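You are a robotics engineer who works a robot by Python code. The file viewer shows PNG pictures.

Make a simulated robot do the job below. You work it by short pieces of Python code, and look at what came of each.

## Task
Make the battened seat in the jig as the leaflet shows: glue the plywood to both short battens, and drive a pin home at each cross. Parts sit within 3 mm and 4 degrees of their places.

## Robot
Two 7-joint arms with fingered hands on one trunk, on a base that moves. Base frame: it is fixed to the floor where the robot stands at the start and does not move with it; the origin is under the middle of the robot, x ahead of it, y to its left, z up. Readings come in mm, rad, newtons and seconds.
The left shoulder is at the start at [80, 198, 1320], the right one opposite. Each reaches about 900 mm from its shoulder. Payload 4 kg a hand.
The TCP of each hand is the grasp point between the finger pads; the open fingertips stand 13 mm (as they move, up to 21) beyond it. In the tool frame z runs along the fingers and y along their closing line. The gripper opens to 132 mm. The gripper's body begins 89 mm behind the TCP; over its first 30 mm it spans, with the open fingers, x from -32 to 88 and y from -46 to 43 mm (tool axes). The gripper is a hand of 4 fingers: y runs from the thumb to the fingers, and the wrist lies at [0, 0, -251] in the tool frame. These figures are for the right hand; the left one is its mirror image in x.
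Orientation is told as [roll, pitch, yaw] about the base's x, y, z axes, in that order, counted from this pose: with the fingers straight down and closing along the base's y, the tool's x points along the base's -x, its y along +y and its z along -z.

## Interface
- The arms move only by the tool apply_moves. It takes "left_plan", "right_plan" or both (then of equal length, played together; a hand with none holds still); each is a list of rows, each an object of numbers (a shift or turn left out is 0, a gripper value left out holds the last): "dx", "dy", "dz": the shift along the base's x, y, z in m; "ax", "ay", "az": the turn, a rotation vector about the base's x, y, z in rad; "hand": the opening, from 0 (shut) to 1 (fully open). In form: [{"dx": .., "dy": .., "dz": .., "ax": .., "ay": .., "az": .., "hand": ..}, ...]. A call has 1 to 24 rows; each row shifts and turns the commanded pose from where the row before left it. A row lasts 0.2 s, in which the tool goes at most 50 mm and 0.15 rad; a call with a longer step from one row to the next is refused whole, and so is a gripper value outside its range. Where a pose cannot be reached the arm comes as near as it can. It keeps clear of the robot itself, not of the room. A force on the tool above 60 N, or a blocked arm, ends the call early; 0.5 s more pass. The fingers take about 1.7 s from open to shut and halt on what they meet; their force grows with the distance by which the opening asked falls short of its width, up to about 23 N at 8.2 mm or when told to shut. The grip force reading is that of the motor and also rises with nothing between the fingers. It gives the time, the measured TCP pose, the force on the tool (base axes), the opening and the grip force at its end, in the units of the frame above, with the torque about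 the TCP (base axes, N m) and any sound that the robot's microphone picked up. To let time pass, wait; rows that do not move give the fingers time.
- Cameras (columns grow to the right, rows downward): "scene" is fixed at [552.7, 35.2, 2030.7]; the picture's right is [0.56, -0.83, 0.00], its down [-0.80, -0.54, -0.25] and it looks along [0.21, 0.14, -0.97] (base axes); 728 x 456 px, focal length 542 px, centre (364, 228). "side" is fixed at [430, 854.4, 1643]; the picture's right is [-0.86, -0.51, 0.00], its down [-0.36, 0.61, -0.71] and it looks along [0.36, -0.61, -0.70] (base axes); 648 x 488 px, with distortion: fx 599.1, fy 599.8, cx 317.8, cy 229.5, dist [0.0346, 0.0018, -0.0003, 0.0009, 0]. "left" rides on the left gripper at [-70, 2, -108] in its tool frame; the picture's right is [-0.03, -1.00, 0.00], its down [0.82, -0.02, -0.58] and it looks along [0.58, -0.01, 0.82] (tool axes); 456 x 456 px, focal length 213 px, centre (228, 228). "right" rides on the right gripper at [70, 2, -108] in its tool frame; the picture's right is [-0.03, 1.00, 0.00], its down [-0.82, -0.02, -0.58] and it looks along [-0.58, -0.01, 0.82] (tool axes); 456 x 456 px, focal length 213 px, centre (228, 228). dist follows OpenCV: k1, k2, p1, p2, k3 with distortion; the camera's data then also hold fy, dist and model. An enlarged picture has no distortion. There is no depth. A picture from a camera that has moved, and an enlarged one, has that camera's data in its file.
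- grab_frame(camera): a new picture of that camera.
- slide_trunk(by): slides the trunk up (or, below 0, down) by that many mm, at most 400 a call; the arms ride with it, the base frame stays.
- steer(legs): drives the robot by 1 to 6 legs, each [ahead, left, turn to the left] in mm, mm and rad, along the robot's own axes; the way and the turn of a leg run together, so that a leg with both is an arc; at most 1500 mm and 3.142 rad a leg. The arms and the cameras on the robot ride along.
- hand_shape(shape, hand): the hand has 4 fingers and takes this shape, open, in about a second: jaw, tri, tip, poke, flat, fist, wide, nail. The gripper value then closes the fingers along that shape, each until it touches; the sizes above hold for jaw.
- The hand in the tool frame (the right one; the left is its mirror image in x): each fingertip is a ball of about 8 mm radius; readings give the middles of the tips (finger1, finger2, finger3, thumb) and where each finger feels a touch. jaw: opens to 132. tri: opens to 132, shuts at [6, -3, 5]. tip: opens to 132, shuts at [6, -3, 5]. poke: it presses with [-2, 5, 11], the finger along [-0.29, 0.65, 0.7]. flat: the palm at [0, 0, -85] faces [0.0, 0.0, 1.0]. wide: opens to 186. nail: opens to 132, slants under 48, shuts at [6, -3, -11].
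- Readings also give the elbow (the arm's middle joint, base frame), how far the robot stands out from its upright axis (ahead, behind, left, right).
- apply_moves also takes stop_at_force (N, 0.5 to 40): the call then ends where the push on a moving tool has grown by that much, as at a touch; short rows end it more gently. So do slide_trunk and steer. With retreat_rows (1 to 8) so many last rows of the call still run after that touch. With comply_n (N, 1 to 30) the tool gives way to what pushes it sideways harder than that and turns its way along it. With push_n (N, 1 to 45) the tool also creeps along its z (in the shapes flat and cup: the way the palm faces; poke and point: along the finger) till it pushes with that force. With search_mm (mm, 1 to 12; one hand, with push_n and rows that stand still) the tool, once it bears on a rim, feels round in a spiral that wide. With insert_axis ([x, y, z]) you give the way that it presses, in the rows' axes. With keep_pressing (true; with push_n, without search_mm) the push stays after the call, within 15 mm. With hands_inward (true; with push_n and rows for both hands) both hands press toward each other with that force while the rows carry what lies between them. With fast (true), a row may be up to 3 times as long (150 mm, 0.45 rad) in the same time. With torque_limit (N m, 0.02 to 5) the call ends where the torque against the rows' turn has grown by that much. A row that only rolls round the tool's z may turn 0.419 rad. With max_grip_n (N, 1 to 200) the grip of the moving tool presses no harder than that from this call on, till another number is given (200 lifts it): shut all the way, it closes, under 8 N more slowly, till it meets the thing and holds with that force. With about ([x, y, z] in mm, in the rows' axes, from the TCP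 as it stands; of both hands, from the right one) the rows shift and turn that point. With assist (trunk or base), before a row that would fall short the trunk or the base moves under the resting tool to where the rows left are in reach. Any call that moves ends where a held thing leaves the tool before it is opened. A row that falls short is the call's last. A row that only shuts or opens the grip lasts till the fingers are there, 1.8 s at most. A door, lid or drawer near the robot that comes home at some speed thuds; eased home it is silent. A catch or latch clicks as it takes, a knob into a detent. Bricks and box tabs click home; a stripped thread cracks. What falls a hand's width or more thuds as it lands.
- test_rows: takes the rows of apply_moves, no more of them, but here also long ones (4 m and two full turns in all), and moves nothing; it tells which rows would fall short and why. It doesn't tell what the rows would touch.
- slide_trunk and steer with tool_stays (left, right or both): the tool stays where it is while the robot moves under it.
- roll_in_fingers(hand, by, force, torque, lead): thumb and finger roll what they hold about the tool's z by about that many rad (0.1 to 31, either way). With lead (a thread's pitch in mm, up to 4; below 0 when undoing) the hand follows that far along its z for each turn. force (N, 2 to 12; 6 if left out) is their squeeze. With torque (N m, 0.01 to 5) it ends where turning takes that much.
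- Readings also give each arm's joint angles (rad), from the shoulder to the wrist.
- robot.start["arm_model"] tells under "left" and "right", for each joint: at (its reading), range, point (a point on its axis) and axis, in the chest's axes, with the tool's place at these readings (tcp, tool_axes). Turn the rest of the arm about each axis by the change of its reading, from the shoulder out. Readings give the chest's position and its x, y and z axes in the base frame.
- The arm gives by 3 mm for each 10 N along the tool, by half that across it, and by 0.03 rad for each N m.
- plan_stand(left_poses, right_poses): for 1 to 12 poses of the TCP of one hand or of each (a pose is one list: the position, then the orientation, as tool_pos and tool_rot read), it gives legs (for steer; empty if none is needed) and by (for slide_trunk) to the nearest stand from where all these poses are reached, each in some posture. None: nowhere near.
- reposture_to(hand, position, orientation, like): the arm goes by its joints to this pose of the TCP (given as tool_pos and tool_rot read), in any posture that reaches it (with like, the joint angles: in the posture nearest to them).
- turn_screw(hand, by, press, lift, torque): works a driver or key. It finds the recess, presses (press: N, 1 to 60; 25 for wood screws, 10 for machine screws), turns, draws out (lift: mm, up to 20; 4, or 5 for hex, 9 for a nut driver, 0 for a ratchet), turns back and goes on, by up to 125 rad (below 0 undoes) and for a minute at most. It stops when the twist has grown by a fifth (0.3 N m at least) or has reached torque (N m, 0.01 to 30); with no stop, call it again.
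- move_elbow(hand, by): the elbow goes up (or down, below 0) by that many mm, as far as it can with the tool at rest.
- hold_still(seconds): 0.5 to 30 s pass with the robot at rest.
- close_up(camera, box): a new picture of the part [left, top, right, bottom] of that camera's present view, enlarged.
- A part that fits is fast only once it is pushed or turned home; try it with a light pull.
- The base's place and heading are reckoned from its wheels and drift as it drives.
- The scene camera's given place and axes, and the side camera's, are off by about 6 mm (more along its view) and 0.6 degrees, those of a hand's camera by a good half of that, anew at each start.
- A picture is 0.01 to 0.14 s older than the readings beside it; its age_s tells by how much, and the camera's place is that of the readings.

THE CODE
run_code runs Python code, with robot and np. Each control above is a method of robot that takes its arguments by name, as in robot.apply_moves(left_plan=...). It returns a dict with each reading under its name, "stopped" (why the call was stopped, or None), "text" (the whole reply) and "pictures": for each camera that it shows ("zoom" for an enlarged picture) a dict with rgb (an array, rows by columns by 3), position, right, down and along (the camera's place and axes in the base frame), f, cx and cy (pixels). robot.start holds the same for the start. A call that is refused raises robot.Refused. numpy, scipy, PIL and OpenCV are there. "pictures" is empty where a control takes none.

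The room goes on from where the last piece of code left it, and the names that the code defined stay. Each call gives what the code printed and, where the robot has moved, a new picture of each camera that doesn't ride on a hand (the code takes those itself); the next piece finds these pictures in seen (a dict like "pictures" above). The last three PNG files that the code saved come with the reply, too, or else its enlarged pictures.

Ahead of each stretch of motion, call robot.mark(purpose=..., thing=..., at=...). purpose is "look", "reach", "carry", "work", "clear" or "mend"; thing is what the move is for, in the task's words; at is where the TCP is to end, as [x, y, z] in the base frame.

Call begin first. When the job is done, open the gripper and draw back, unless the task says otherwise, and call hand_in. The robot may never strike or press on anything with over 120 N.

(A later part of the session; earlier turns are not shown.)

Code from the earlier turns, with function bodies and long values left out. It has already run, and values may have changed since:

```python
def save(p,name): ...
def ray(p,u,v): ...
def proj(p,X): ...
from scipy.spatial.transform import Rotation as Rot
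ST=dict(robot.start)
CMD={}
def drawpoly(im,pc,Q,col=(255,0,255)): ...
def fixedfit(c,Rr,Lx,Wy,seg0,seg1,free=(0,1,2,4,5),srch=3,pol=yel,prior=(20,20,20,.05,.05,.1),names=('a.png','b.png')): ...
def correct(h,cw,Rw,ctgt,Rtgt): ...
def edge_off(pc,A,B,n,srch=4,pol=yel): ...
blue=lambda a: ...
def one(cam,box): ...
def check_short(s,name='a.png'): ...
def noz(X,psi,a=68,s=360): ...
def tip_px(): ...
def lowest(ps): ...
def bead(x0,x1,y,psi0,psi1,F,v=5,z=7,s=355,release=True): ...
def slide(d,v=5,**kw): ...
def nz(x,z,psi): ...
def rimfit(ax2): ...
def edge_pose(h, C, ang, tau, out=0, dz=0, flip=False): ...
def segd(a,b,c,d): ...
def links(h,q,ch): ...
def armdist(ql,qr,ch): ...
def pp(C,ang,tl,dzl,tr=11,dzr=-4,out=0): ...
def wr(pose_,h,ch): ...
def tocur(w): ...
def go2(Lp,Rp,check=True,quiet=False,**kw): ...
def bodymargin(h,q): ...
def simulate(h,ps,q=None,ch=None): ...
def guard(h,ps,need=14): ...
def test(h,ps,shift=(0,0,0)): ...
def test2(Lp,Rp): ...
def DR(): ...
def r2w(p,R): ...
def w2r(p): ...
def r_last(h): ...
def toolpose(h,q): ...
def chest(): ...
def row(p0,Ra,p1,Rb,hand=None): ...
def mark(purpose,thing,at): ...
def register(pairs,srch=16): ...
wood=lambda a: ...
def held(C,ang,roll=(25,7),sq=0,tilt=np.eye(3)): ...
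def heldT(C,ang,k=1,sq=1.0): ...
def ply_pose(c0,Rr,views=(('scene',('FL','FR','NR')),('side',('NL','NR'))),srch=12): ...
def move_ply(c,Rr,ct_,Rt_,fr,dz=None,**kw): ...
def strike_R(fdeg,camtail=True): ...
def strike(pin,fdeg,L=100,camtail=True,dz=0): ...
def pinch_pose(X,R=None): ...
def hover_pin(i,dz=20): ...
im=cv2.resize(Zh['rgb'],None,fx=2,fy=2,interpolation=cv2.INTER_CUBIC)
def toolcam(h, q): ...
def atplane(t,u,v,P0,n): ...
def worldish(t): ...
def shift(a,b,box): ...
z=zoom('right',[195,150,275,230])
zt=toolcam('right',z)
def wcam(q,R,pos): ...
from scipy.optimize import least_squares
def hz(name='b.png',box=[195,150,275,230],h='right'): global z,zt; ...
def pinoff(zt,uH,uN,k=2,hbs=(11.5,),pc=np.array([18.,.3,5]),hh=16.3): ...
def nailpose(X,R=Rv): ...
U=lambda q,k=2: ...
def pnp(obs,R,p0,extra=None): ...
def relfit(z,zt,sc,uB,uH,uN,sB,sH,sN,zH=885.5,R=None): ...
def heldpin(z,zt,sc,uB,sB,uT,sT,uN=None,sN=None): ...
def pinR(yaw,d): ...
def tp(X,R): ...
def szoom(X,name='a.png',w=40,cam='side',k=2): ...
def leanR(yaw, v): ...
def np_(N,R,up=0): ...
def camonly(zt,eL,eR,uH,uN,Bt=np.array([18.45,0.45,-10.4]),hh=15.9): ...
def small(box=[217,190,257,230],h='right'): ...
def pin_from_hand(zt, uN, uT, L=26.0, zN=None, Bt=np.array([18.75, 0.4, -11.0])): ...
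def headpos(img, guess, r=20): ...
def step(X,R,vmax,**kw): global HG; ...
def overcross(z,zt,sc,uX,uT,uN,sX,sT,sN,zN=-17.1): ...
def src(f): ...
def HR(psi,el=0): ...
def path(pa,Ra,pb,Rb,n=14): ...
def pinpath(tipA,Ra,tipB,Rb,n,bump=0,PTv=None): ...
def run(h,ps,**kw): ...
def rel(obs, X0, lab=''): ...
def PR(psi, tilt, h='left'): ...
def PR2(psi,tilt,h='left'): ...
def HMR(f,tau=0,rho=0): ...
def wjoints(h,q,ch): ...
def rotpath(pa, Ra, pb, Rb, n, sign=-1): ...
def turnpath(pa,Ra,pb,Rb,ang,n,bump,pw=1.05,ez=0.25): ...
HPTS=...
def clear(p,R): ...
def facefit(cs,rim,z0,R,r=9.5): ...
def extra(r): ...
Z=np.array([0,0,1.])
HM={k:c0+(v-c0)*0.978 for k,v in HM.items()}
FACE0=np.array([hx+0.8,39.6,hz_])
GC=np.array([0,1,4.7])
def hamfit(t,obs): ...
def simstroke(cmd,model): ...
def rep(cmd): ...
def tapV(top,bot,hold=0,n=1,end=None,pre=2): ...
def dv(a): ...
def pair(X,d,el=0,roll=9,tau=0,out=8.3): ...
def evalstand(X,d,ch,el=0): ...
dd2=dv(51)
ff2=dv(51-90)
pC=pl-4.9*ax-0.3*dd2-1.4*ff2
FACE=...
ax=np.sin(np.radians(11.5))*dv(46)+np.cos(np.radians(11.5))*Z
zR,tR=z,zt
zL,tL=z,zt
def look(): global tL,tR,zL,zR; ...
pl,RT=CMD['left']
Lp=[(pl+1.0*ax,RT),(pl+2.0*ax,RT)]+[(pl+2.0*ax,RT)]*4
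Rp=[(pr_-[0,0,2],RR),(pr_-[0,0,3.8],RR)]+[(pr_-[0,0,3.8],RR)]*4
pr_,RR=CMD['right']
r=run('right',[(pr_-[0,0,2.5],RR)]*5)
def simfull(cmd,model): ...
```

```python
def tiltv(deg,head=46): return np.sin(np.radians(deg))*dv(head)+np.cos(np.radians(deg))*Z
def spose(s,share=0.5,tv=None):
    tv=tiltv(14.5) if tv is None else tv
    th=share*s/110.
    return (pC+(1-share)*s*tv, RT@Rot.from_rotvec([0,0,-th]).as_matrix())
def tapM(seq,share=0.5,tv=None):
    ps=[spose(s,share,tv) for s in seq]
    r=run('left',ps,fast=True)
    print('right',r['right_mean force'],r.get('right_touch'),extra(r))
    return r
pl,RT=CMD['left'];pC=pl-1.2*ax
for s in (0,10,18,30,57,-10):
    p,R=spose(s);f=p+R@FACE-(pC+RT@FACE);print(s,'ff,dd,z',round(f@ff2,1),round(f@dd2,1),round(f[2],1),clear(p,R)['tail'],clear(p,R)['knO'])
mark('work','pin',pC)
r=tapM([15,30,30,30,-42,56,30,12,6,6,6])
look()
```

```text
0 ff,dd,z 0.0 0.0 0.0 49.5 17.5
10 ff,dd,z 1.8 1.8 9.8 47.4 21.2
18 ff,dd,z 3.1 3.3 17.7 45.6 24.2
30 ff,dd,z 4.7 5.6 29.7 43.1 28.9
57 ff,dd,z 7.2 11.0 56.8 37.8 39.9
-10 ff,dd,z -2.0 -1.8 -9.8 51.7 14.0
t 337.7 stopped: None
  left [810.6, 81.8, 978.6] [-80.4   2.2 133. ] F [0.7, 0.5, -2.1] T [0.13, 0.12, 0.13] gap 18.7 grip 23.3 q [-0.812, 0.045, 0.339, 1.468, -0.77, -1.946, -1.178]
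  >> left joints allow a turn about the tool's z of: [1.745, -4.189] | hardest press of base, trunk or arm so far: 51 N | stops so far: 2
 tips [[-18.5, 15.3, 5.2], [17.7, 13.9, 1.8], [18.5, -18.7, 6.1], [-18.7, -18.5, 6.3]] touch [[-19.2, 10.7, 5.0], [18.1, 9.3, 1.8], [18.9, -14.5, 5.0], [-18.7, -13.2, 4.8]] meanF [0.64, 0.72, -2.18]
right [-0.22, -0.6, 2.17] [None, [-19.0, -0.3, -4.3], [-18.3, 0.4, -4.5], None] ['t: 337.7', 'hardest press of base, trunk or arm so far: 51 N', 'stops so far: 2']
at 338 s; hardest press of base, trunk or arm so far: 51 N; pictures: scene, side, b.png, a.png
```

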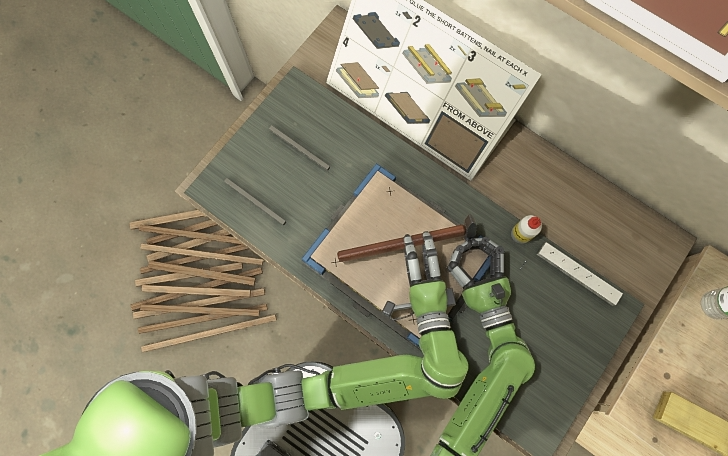

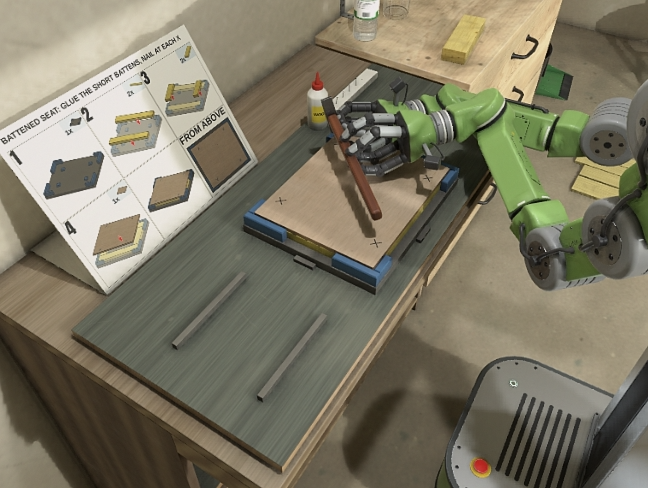

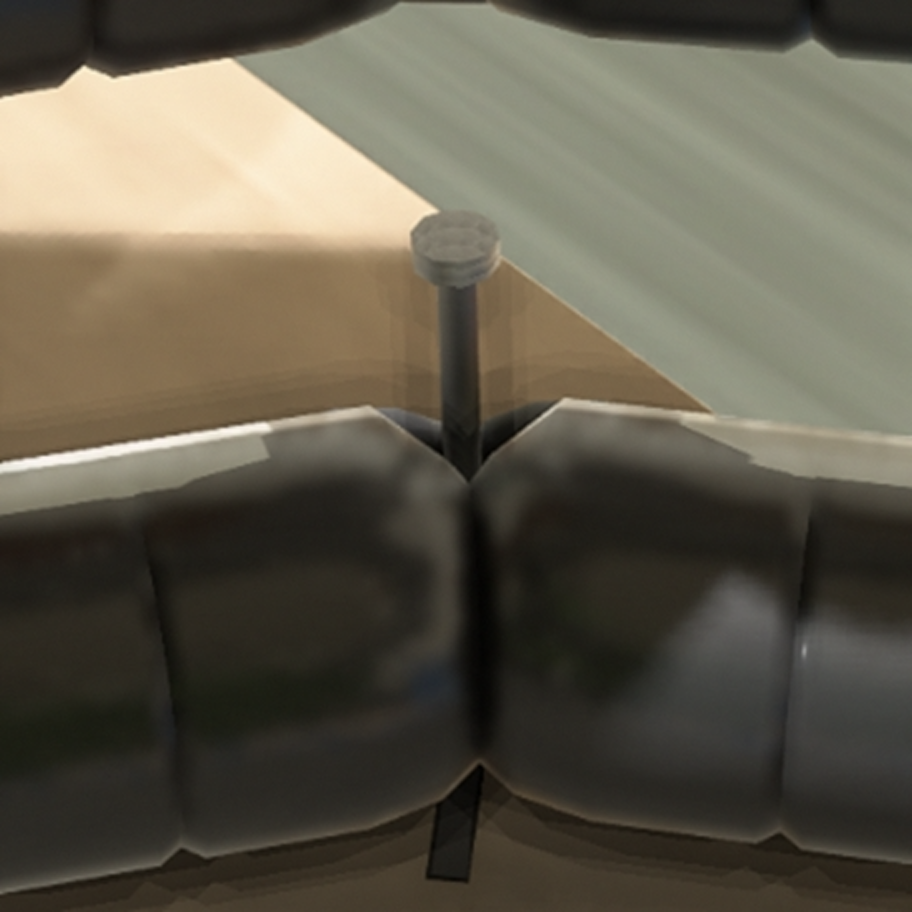

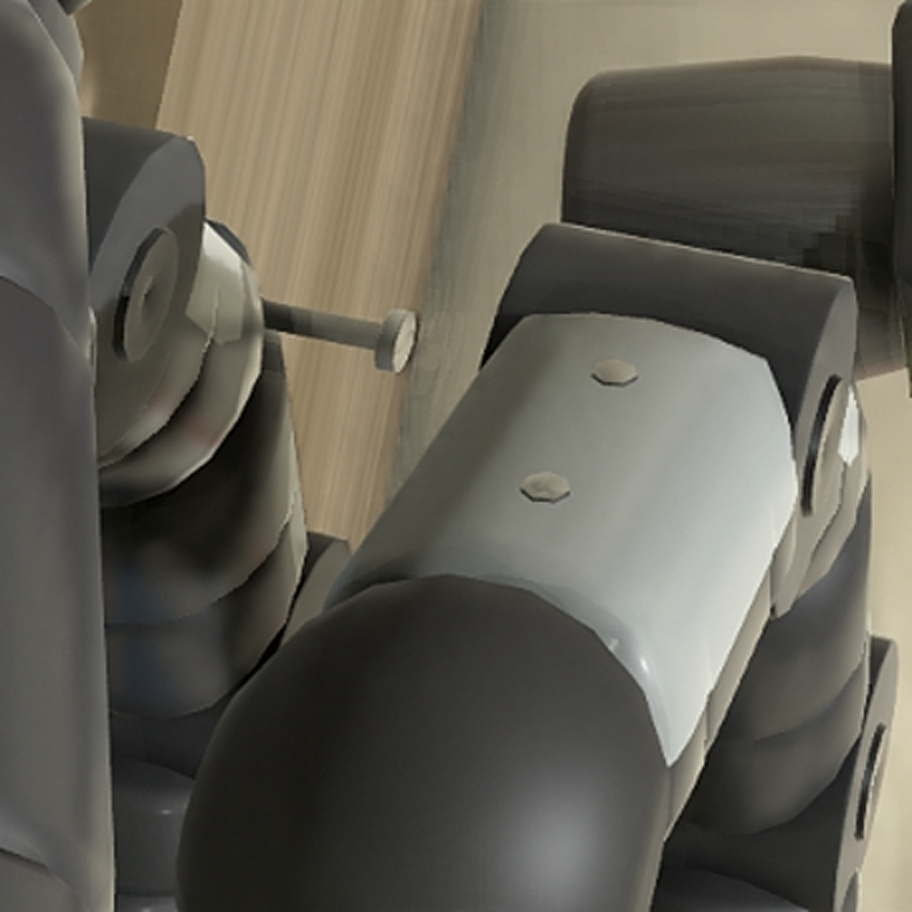

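```python
pl,Rl=CMD['left'];pr_,RR=CMD['right']
mark('work','pin',pr_+[0,0,4])
Lp=[(pl+[0,0,4]+0.8*dd2,Rl)]*5
Rp=[(pr_+[0,0,4.5],RR)]*5
r=go2(Lp,Rp,check=False)
look()
```

```text
t 338.8 stopped: None
  left [812.5, 81.9, 983.7] [-80.4   2.1 132.8] F [0.5, 0.8, -3.7] T [0.12, 0.18, 0.03] gap 18.7 grip 23.1 q [-0.808, 0.044, 0.347, 1.477, -0.77, -1.944, -1.194]
  right [885.7, 0.1, 946.0] [ 86.3  89.6 -42.7] F [0.4, -0.1, 0.4] T [-0.02, 0.02, 0.02] gap 0.0 grip 5.2 q [0.024, -0.262, 0.813, 0.984, 1.885, -1.061, 0.229]
  >> left joints allow a turn about the tool's z of: [1.745, -4.189] | right joints allow a turn about the tool's z of: [3.142, -3.316] | hardest press of base, trunk or arm so far: 51 N | stops so far: 2
   left read-cmd [-0.7  2.7  2.3] meanF [0.5, 0.72, -2.69] touch [[-20.0, 10.8, 4.8], [17.6, 9.3, 1.8], [18.6, -14.0, 4.8], [-19.4, -12.9, 5.6]]
   right read-cmd [ 1.4 -1.  -1.1] meanF [-0.34, -0.55, 0.47] touch [None, [-19.4, 0.1, -4.0], [-17.8, -0.1, -4.7], None]
at 339 s; hardest press of base, trunk or arm so far: 51 N; pictures: scene, side, b.png, a.png
```

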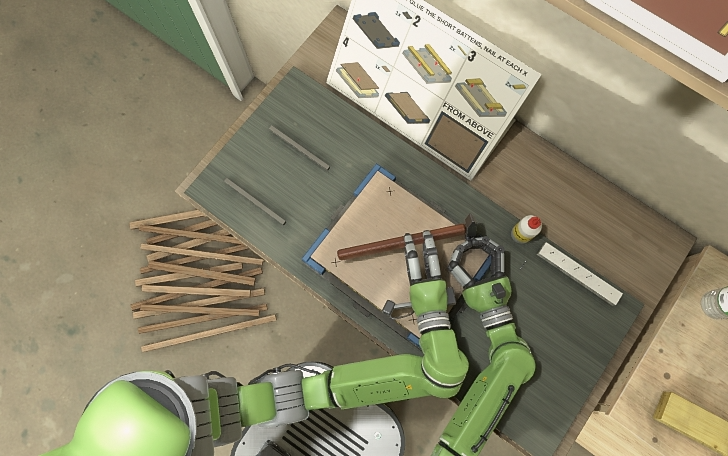

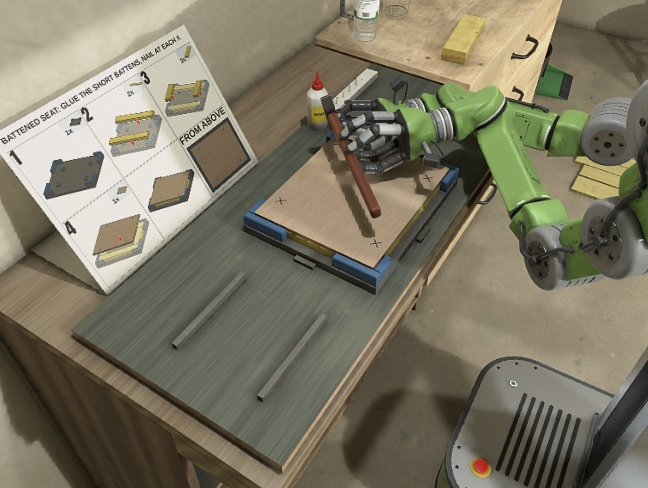

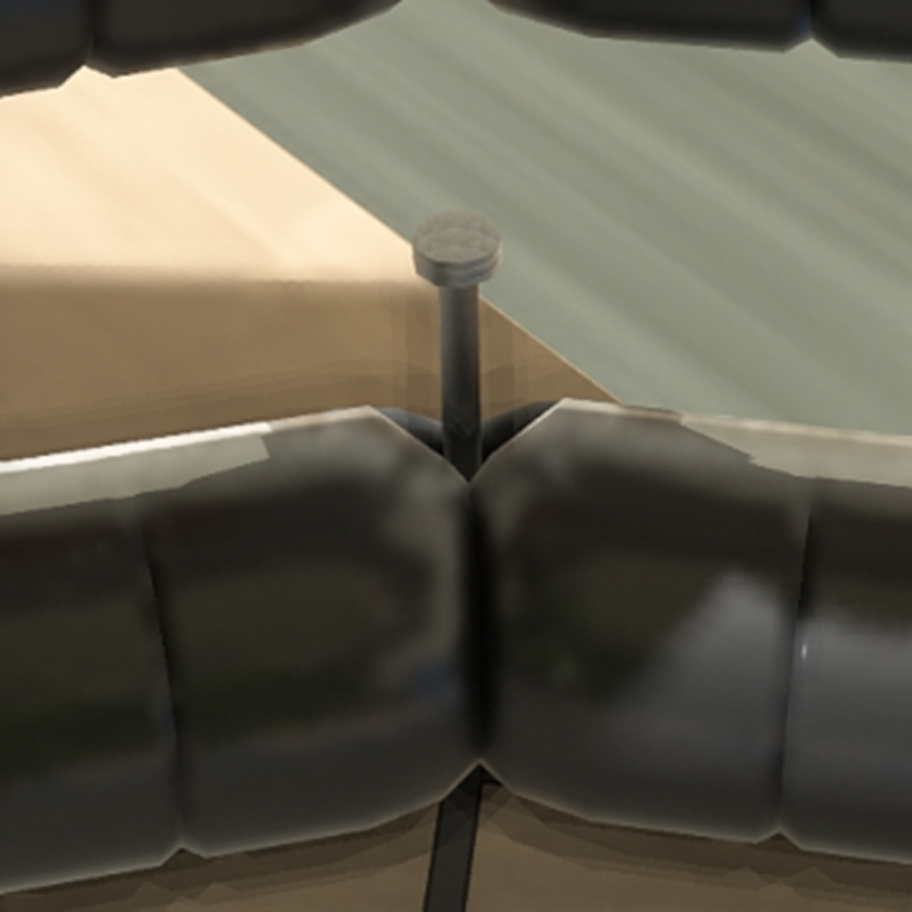

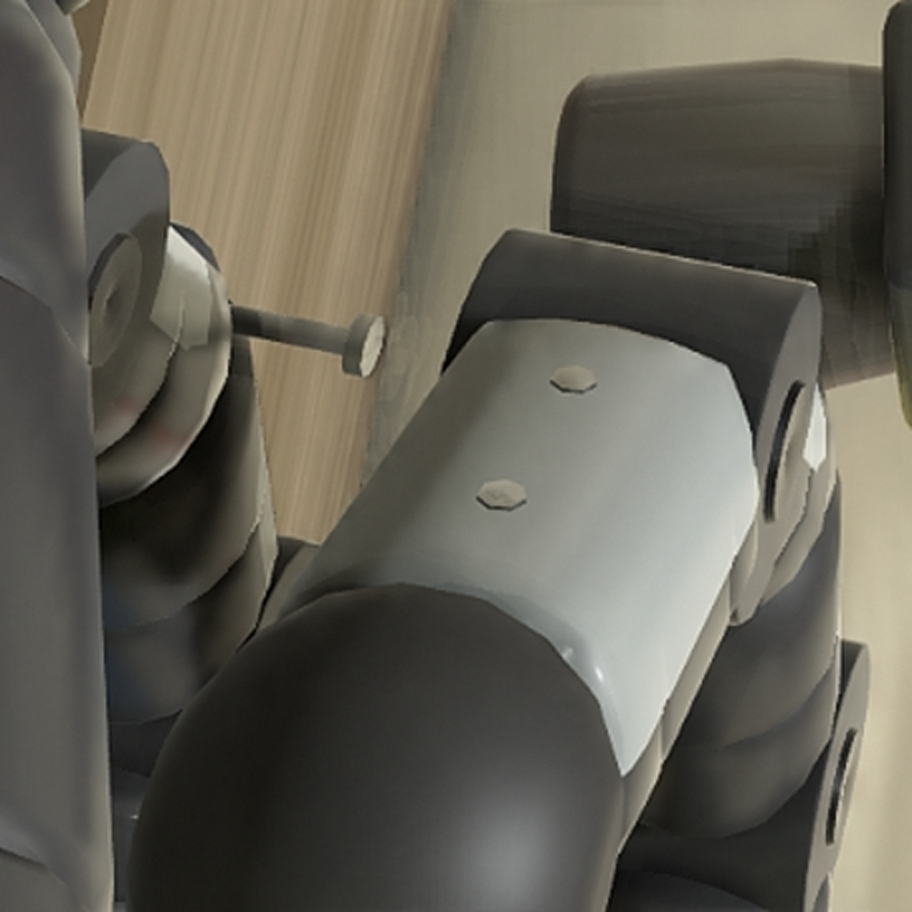

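```python
hz('b.png',[190,150,280,240],'right');zR2,tR2=z,zt
hz('a.png',[168,270,288,360],'left');zL2,tL2=z,zt
q=szoom(np.array([882,0,965.]),'c.png',60,'scene')
print(HM)
```

```text
{'pb_hb': array([ 97.49388918, -19.48912801,  11.93421781]), 'pb_ht': array([ 98.89612036, -19.72511888,  -6.64778219]), 'pb_ot': array([118.78886728, -20.06256837,  -6.64778219]), 'pt_hb': array([105.0512719 , -41.5259396 ,  11.93421781]), 'pt_ht': array([106.82593926, -41.49724486,  -6.64778219]), 'pt_ot': array([110.43655268, -41.5398718 ,  -6.64778219]), 'bl_ht': array([100.38220693,  18.40775988,  -6.35438219])}
at 339 s; hardest press of base, trunk or arm so far: 51 N; pictures: b.png, a.png, c.png
```

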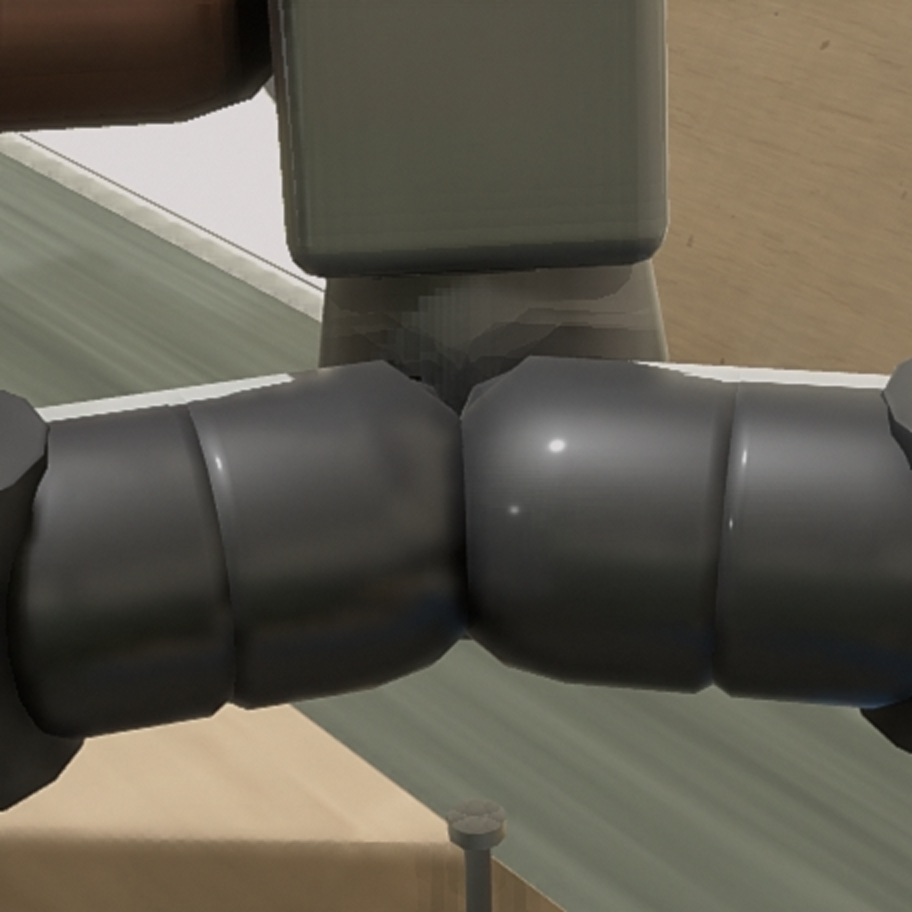

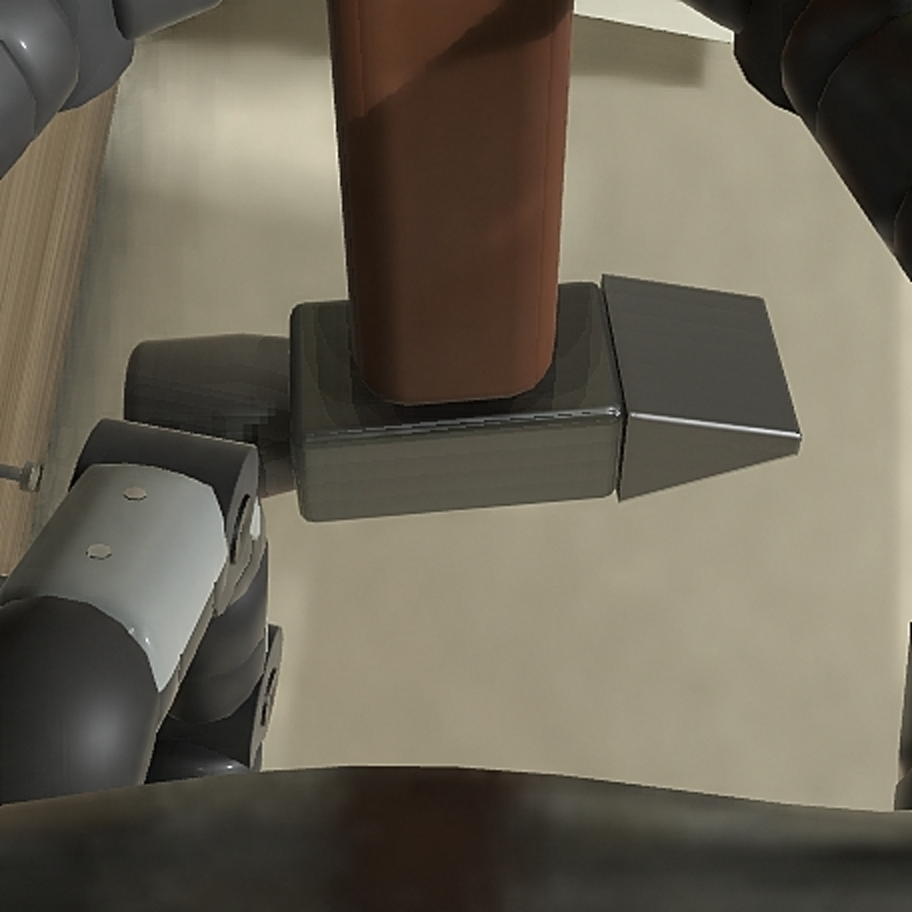

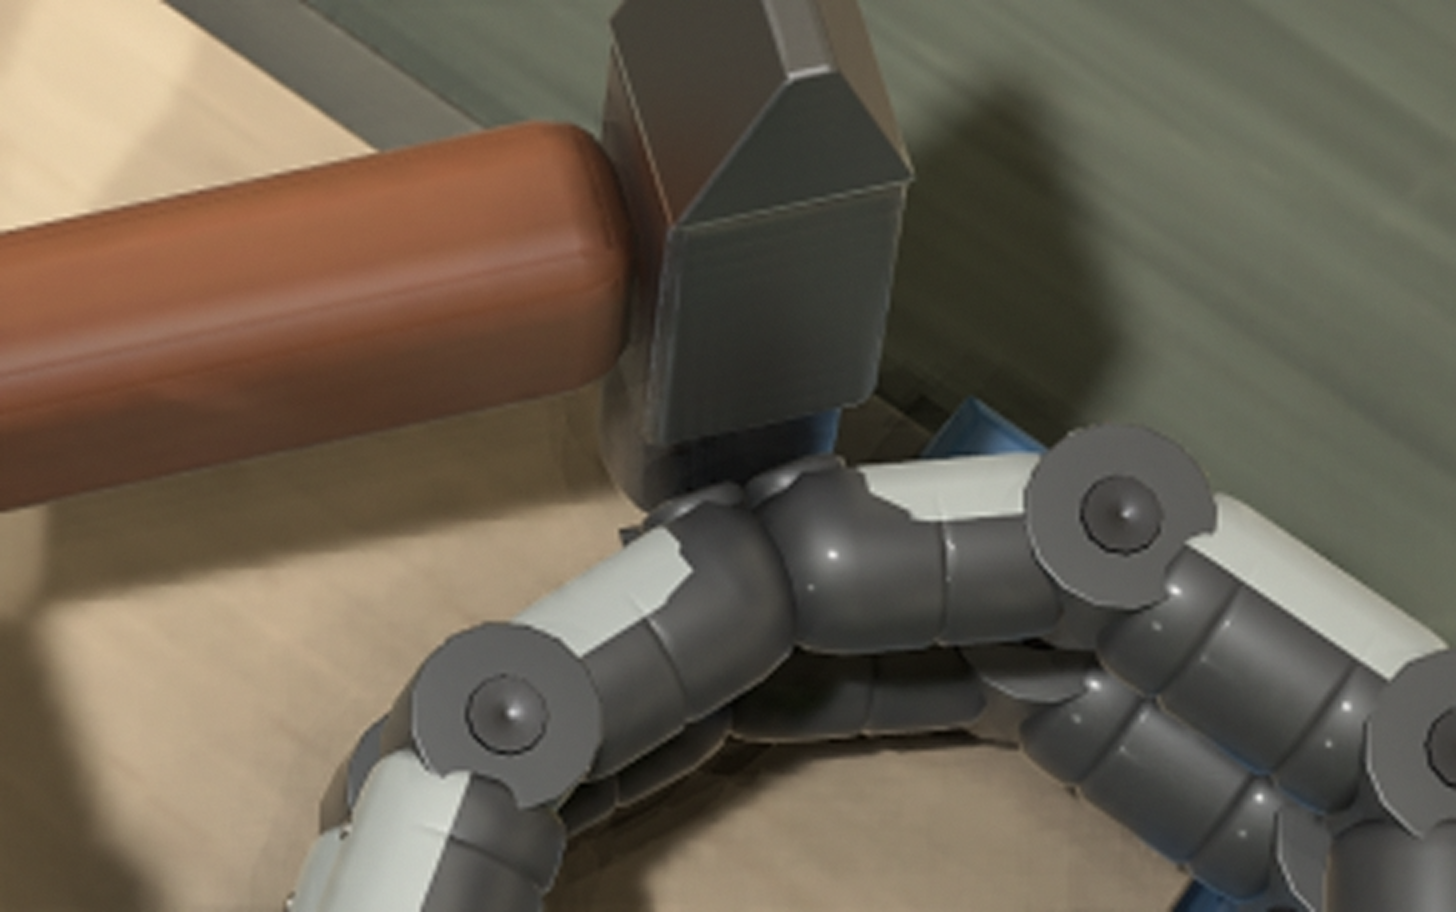

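```python
FACE,RG=hamfit(tL2,dict(pb_hb=(604,274),pb_ht=(627,415),pb_ot=(620,501),pt_hb=(764,298),pt_ht=(801,435),pt_ot=(799,453),bl_ht=(303,437)))
print(FACE0,GC)
# head position in left tool frame: ray from left cam + relative rotation
def headL(uL,uR,zpl=-3.5):
    o,d=ray(tL,uL[0]/2,uL[1]/2);d=d/np.linalg.norm(d)
    pl,Rl=CMD['left'];pr_,Rr=CMD['right']
    hR=atplane(tR,uR[0]/2,uR[1]/2,[0,0,zpl],[0,0,1])
    hW=pr_+Rr@hR;hLt=Rl.T@(hW-pl)
    t=(hLt-o)@d;print('head in right',hR.round(1),'head in left by cmd',hLt.round(1),'on ray',(o+t*d).round(1),'dir',d.round(2))
    return o,d
o,d=headL((372,346),(457,237))
print('hammer axis world',(CMD['left'][1]@RG@np.array([0,-1,0])).round(3))
```

```text
rot deg [-3.5  -3.66 -2.37] shift [ 0.43 -0.55  0.65] res 3.4 face [111.3  34.5   8.1]
[109.43124597  39.6          2.64321781] [0.  1.  4.7]
head in right [-4.8  0.4 -3.5] head in left by cmd [105.   43.1   2.8] on ray [107.5  44.8  -1.8] dir [0.83 0.21 0.51]
hammer axis world [0.108 0.21  0.972]
at 339 s; hardest press of base, trunk or arm so far: 51 N; pictures: none, as the robot has not moved
```

```python
for c in ([30,-42,56,30],[60,-60,60],[60,-65,130,100],[60,-75,120,100],[80,-80,115,100],[80,-90,105,100],[100,-90,105,100],[100,-99,100],[130,-69,-20,100],[150,50,-100,99,100],[150,0,-70,129,100],[150,75,-110,89,100],[120,20,-80,119,100],[200,100,-99,100],[200,60,-90,109],[200,20,-60,139]):
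    rep(c)
```

```text
[30, -42, 56, 30] {'A': '-14/0.28', 'B': '-12/0.25', 'C': '-8/0.23', 'D': '-8/0.23'}
[60, -60, 60] {'A': '-17/0.44', 'B': '-15/0.36', 'C': '-8/0.23', 'D': '-6/0.25'}
[60, -65, 130, 100] {'A': '-15/0.46', 'B': '-11/0.36', 'C': '-4/0.22', 'D': '-4/0.32'}
[60, -75, 120, 100] {'A': '-22/0.53', 'B': '-18/0.45', 'C': '-10/0.39', 'D': '-10/0.43'}
[80, -80, 115, 100] {'A': '-20/0.57', 'B': '-16/0.46', 'C': '-6/0.26', 'D': '-5/0.31'}
[80, -90, 105, 100] {'A': '-27/0.65', 'B': '-23/0.54', 'C': '-13/0.41', 'D': '-11/0.52'}
[100, -90, 105, 100] {'A': '-22/0.64', 'B': '-17/0.51', 'C': '-7/0.25', 'D': '-4/0.23'}
[100, -99, 100] {'A': '-29/0.72', 'B': '-24/0.59', 'C': '-13/0.37', 'D': '-10/0.41'}
[130, -69, -20, 100] {'A': '-28/0.51', 'B': '-27/0.47', 'C': '-20/0.35', 'D': '-15/0.29'}
[150, 50, -100, 99, 100] {'A': '-38/0.67', 'B': '-34/0.64', 'C': '-22/0.59', 'D': '-18/0.58'}
[150, 0, -70, 129, 100] {'A': '-30/0.43', 'B': '-27/0.44', 'C': '-17/0.42', 'D': '-14/0.40'}
[150, 75, -110, 89, 100] {'A': '-40/0.79', 'B': '-35/0.71', 'C': '-23/0.56', 'D': '-19/0.64'}
[120, 20, -80, 119, 100] {'A': '-33/0.48', 'B': '-29/0.48', 'C': '-19/0.46', 'D': '-18/0.45'}
[200, 100, -99, 100] {'A': '-24/0.70', 'B': '-20/0.58', 'C': '-7/0.25', 'D': '-2/0.09'}
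[200, 60, -90, 109] {'A': '-26/0.67', 'B': '-22/0.57', 'C': '-9/0.32', 'D': '-4/0.21'}
[200, 20, -60, 139] {'A': '-15/0.46', 'B': '-12/0.39', 'C': '-0/0.04', 'D': '4/0.00'}
at 339 s; hardest press of base, trunk or arm so far: 51 N; pictures: none, as the robot has not moved
```

```python
hz('b.png',[180,20,290,130],'right');zR3,tR3=z,zt
```

```text
at 339 s; hardest press of base, trunk or arm so far: 51 N; pictures: b.png
```

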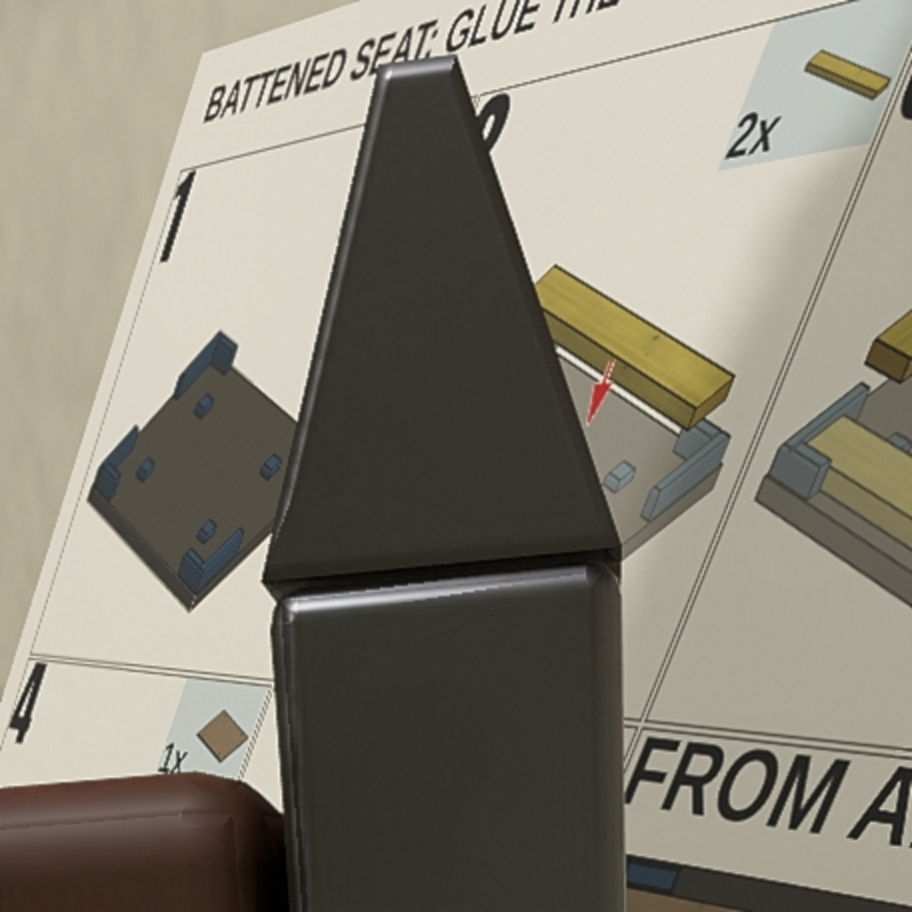

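```python
def jointfit(tLh,obsL,tRh,obsR,tLp,uL,hR,verbose=True):
    pl,Rl=CMD['left'];pr_,Rr=CMD['right']
    def T(x,P): return GC+Rot.from_rotvec(x[:3]).apply(P-GC)+x[3:6]
    def L2R(x,P):  # left tool -> right tool
        W=Rot.from_rotvec(x[9:12]).apply(Rl@(P-FACE0))+Rl@FACE0+pl+x[6:9];return Rr.T@(W-pr_)
    def R2L(x,P):
        W=pr_+Rr@P-x[6:9]-pl-Rl@FACE0;return Rl.T@Rot.from_rotvec(x[9:12]).inv().apply(W)+FACE0
    def f(x):
        e=[]
        for k,uv in obsL.items(): e+=list((np.array(proj(tLh,T(x,HM[k])))*2-uv)/2)
        for k,uv in obsR.items(): e+=list((np.array(proj(tRh,L2R(x,T(x,HM[k]))))*2-uv)/5)
        e+=list((np.array(proj(tLp,R2L(x,hR)))*2-uL)/4)
        return np.r_[e,x[3]/2,x[4]/0.5,x[5]/0.5,x[6:9]/6,x[9:12]/0.015]
    s=least_squares(f,np.zeros(12));x=s.x
    F=T(x,FACE0);Rg_=Rot.from_rotvec(x[:3]).as_matrix()
    fr=L2R(x,F);axr=L2R(x,F+Rg_@np.array([0,-1,0]))-fr
    if verbose:
        print('res',np.abs(s.fun).max().round(1),'grip rot',np.degrees(x[:3]).round(1),'FACE',F.round(1),'offs',x[6:9].round(1),np.degrees(x[9:]).round(1))
        print('face-head in right tool (up,ff2,dd2)',(fr-hR).round(1),'axis tilt ff2,dd2',np.degrees(np.arctan(axr[1:]/axr[0])).round(1))
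    return F,Rg_,fr-hR,axr
hR=atplane(tR,457/2,237/2,[0,0,-3.5],[0,0,1])
FACE,RG,dfh,axr=jointfit(tL2,dict(pb_hb=(604,274),pb_ht=(627,415),pb_ot=(620,501),pt_hb=(764,298),pt_ht=(801,435),pt_ot=(799,453),bl_ht=(303,437)),tR3,dict(pb_ht=(262,582),pb_ot=(621,550),pt_ht=(378,63),pt_ot=(457,56)),tL,(372,346),hR)
print(CMD['right'][1].T@ff2,CMD['right'][1].T@dd2)
```

```text
res 2.6 grip rot [-3.5 -3.8 -2.4] FACE [111.4  34.5   8.2] offs [-1.6  6.2  1.9] [ 1.3  0.8 -0.2]
face-head in right tool (up,ff2,dd2) [9.8 2.  9.5] axis tilt ff2,dd2 [-1.4 12.9]
[0. 1. 0.] [ 0. -0.  1.]
at 339 s; hardest press of base, trunk or arm so far: 51 N; pictures: none, as the robot has not moved
```

```python
def setcontact(dF,tiltff_now,tiltff=4.0,dtilt_dd=0.0):
    """dF: wanted shift of the face centre (world); the hammer is turned about the face"""
    global pC,RC
    pl,Rl=CMD['left'];F=pl+Rl@FACE
    w=np.radians(tiltff-tiltff_now)*np.cross(Z,ff2)+np.radians(dtilt_dd)*np.cross(Z,dd2)
    RC=Rot.from_rotvec(w).as_matrix()@Rl;pC=F+dF-RC@FACE
def sp(s,share=0.245,beta=17,th=None):
    th=share*s/110. if th is None else th
    R=RC@Rot.from_rotvec([0,0,-th]).as_matrix();f0=(R-RC)@FACE
    want=s*Z+s*np.tan(np.radians(beta))*dd2+(f0@ff2)*ff2
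    return (pC+want-f0,R)
setcontact(-12.4*Z-2.0*ff2-3.7*dd2,-1.4,4.0)
for s in (120,60,14,0,-12,-24):
    p,R=sp(s);print(s,p.round(1),clear(p,R))
print((RC@RG@np.array([0,-1,0]))@np.array([ff2,dd2,Z]).T)
a,b=sp(-78),sp(120);print(np.linalg.norm(a[0]-b[0]),Rot.from_matrix(a[1].T@b[1]).magnitude())
print(test('left',[sp(s) for s in (20,60,-30,120,14)])['text'][:300])
```

```text
120 [ 829.5   97.2 1069.5] {'knO': 109.0, 'knI': 120.6, 'dkO': 113.4, 'body': 119.5, 'body2': 128.9, 'box': 170.8, 'cam': 141.7, 'wrist': 147.3, 'tail': 114.1}
60 [ 819.5   84.8 1024.7] {'knO': 66.8, 'knI': 71.1, 'dkO': 71.4, 'body': 78.4, 'body2': 87.7, 'box': 118.6, 'cam': 108.0, 'wrist': 101.4, 'tail': 89.5}
14 [811.6  75.1 990. ] {'knO': 34.8, 'knI': 33.5, 'dkO': 39.4, 'body': 47.1, 'body2': 56.4, 'box': 78.4, 'cam': 82.1, 'wrist': 66.6, 'tail': 70.6}
0 [809.2  72.1 979.4] {'knO': 25.1, 'knI': 22.0, 'dkO': 29.7, 'body': 37.6, 'body2': 46.9, 'box': 66.2, 'cam': 74.2, 'wrist': 56.1, 'tail': 64.8}
-12 [807.1  69.6 970.2] {'knO': 16.8, 'knI': 12.3, 'dkO': 21.4, 'body': 29.5, 'body2': 38.8, 'box': 55.6, 'cam': 67.4, 'wrist': 47.0, 'tail': 59.8}
-24 [805.   67.  961.1] {'knO': 8.5, 'knI': 2.5, 'dkO': 13.0, 'body': 21.3, 'body2': 30.7, 'box': 45.1, 'cam': 60.6, 'wrist': 38.0, 'tail': 54.8}
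[0.04299876 0.2303466  0.97215819]
159.61051327163452 0.441
every row is in reach
left fingertips at the last pose, as now bent (base frame): [[802.0, 96.0, 976.0], [825.0, 68.0, 977.0], [832.0, 74.0, 1009.0], [807.0, 101.0, 1009.0]]
at 339 s; hardest press of base, trunk or arm so far: 51 N; pictures: scene, side
```

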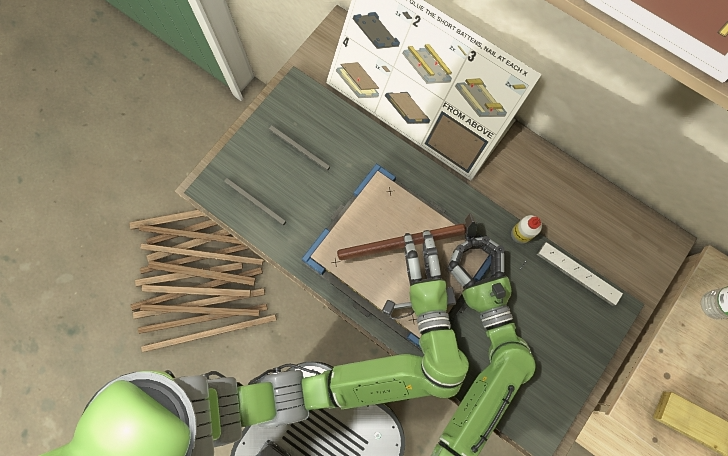

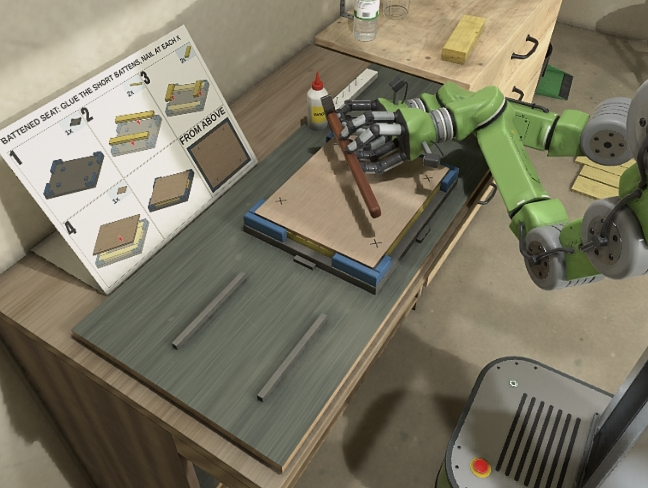

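```python
rep([60,-76,108,80])
pr_,RR=CMD['right']
mark('work','pin',pC)
Lp=[sp(22),sp(42),sp(60),sp(60)]
Rp=[(pr_+[0,0,2.3],RR)]*4
r=go2(Lp,Rp,check=False,quiet=True)
hz('c.png',[207,215,267,275],'right')
def tapS(seq,**kw):
    ps=[sp(s,**kw) for s in seq]
    r=run('left',ps,fast=True)
    print('right',r['right_tool_pos'],r['right_mean force'],r.get('right_touch'),extra(r))
    return r
r=tapS([-76,108,70,35,18,18,18])
look()
```

```text
[60, -76, 108, 80] {'A': '-24/0.53', 'B': '-20/0.46', 'C': '-11/0.41', 'D': '-11/0.43'}
t 341.7 stopped: None
  left [814.2, 82.0, 996.0] [-79.7  -1.2 133.4] F [0.9, 0.1, -2.2] T [0.11, 0.16, -0.01] gap 18.1 grip 22.9 q [-0.805, 0.065, 0.363, 1.484, -0.75, -1.977, -1.276]
  >> left joints allow a turn about the tool's z of: [1.745, -4.189] | hardest press of base, trunk or arm so far: 51 N | stops so far: 2
 tips [[-17.2, 16.8, 4.9], [18.5, 13.2, 1.9], [17.6, -20.8, 6.2], [-19.2, -17.5, 4.3]] touch [[-19.3, 12.0, 5.3], [18.0, 8.8, 1.9], [19.0, -14.7, 5.7], [-18.1, -11.8, 5.0]] meanF [0.1, 0.18, -3.12]
right [885.7, -0.3, 949.4] [0.07, 0.12, 0.15] [None, [-17.3, 1.1, -5.0], [-20.2, 0.0, -3.8], None] ['t: 341.7', 'hardest press of base, trunk or arm so far: 51 N', 'stops so far: 2']
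at 342 s; hardest press of base, trunk or arm so far: 51 N; pictures: scene, side, c.png, b.png, a.png
```

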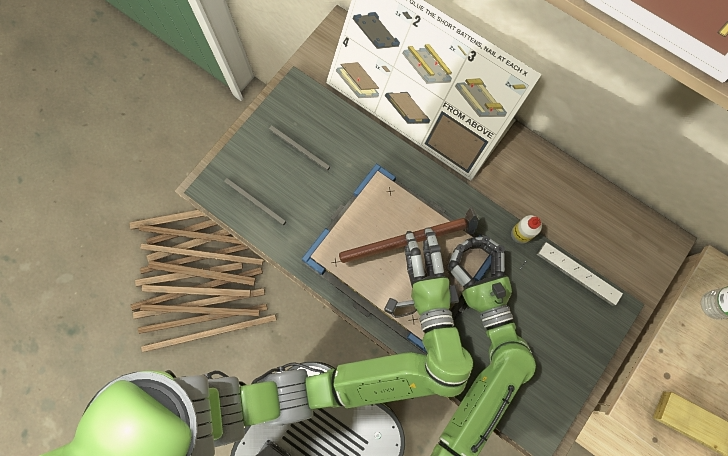

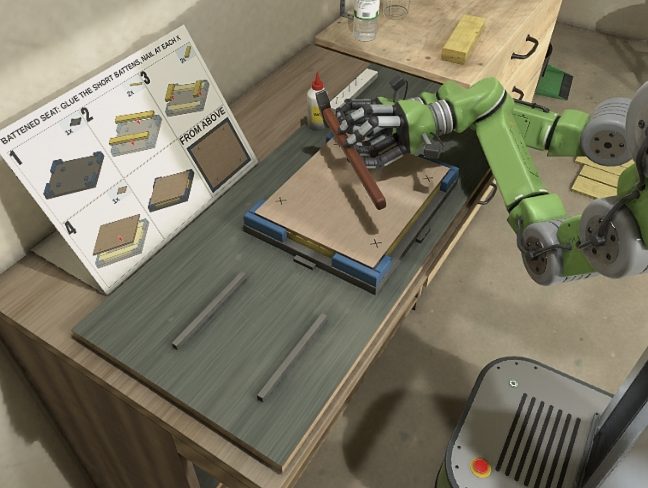

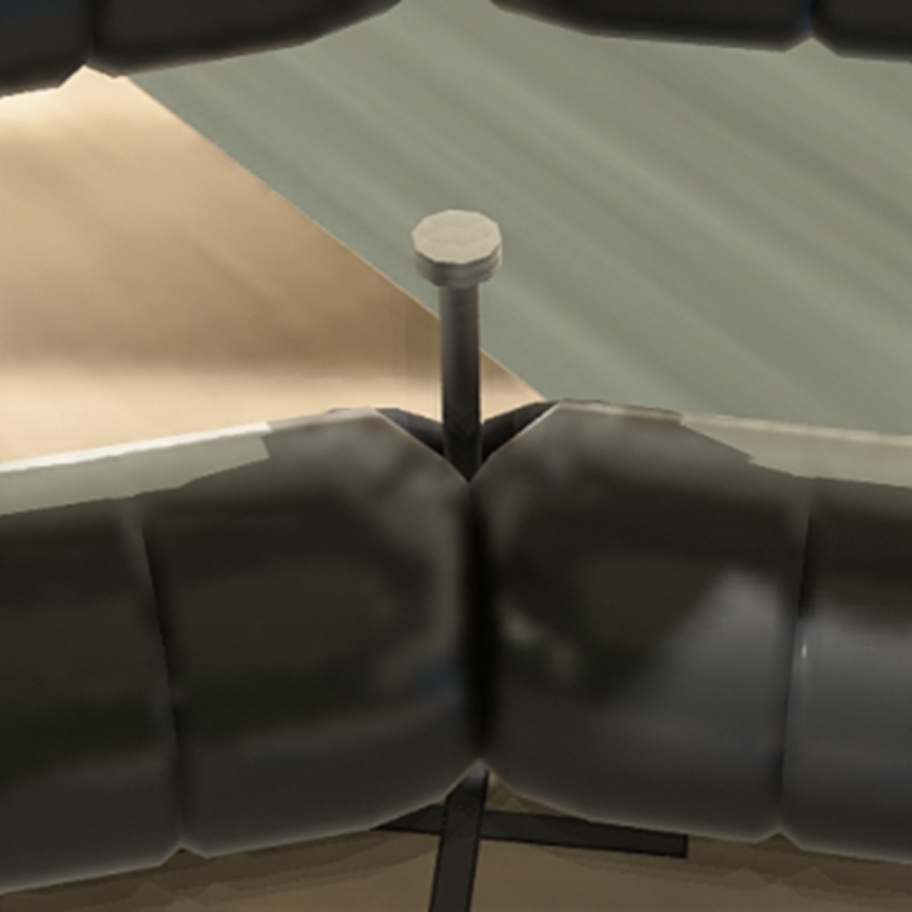

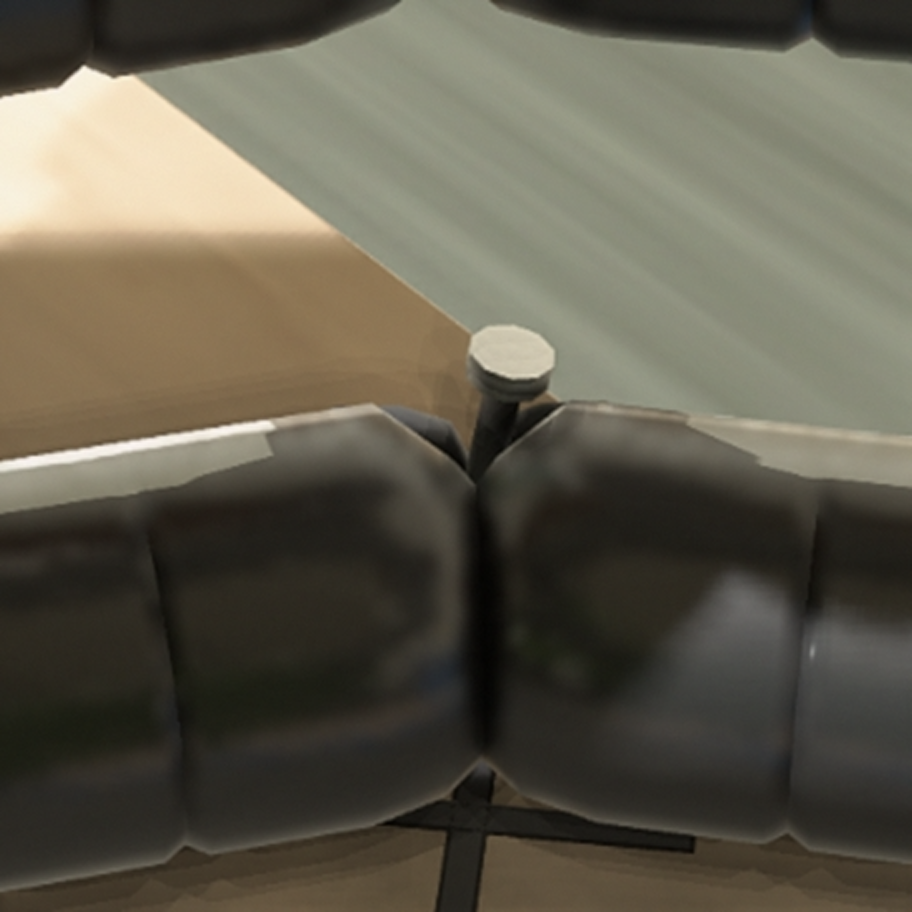

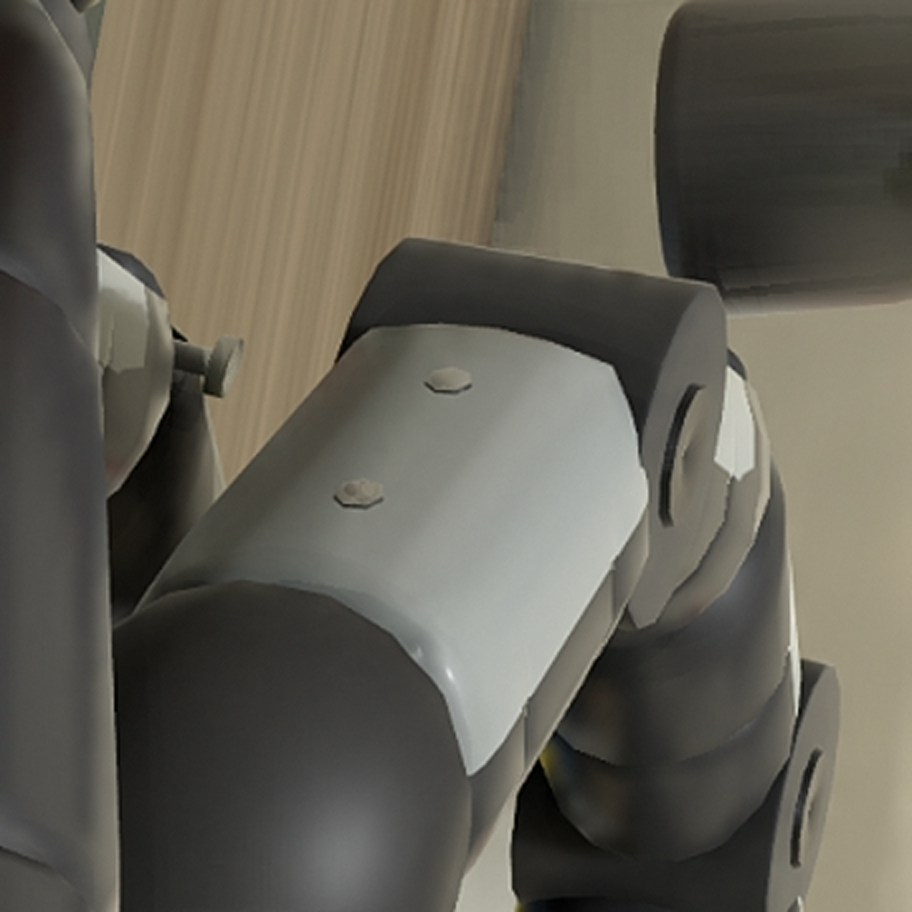

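```python
hR=atplane(tR,512/2,352/2,[0,0,-3.5],[0,0,1]);print(hR)
for xx in (-35,-36,-37):
    print('cross',atplane(tR,468/2,817/2,[xx,0,0],[1,0,0]).round(2))
hz('b.png',[228,256,248,276],'right')
im=np.clip((z['rgb'].astype(float)/255)**0.55*255*1.25,0,255).astype(np.uint8);save(U(im,2),'b.png')
hz('a.png',[168,270,288,360],'left');zL2,tL2=z,zt
q=szoom(np.array([880,-4,920.]),'c.png',40,'side')
```

```text
[-10.4807834    2.58868422  -3.5       ]
cross [-35.     0.63  -5.09]
cross [-36.     0.65  -4.13]
cross [-37.     0.68  -3.16]
Traceback (most recent call last):
  File "code248", line 5, in <module>
    im=np.clip((z['rgb'].astype(float)/255)**0.55*255*1.25,0,255).astype(np.uint8);save(U(im,2),'b.png')
                                                                                        ~^^^^^^
  File "code127", line 2, in <lambda>
    U=lambda q,k=2:cv2.resize(q['rgb'],None,fx=k,fy=k,interpolation=cv2.INTER_CUBIC)
                              ~^^^^^^^
IndexError: only integers, slices (`:`), ellipsis (`...`), numpy.newaxis (`None`) and integer or boolean arrays are valid indices
at 342 s; hardest press of base, trunk or arm so far: 51 N; pictures: b.png
```

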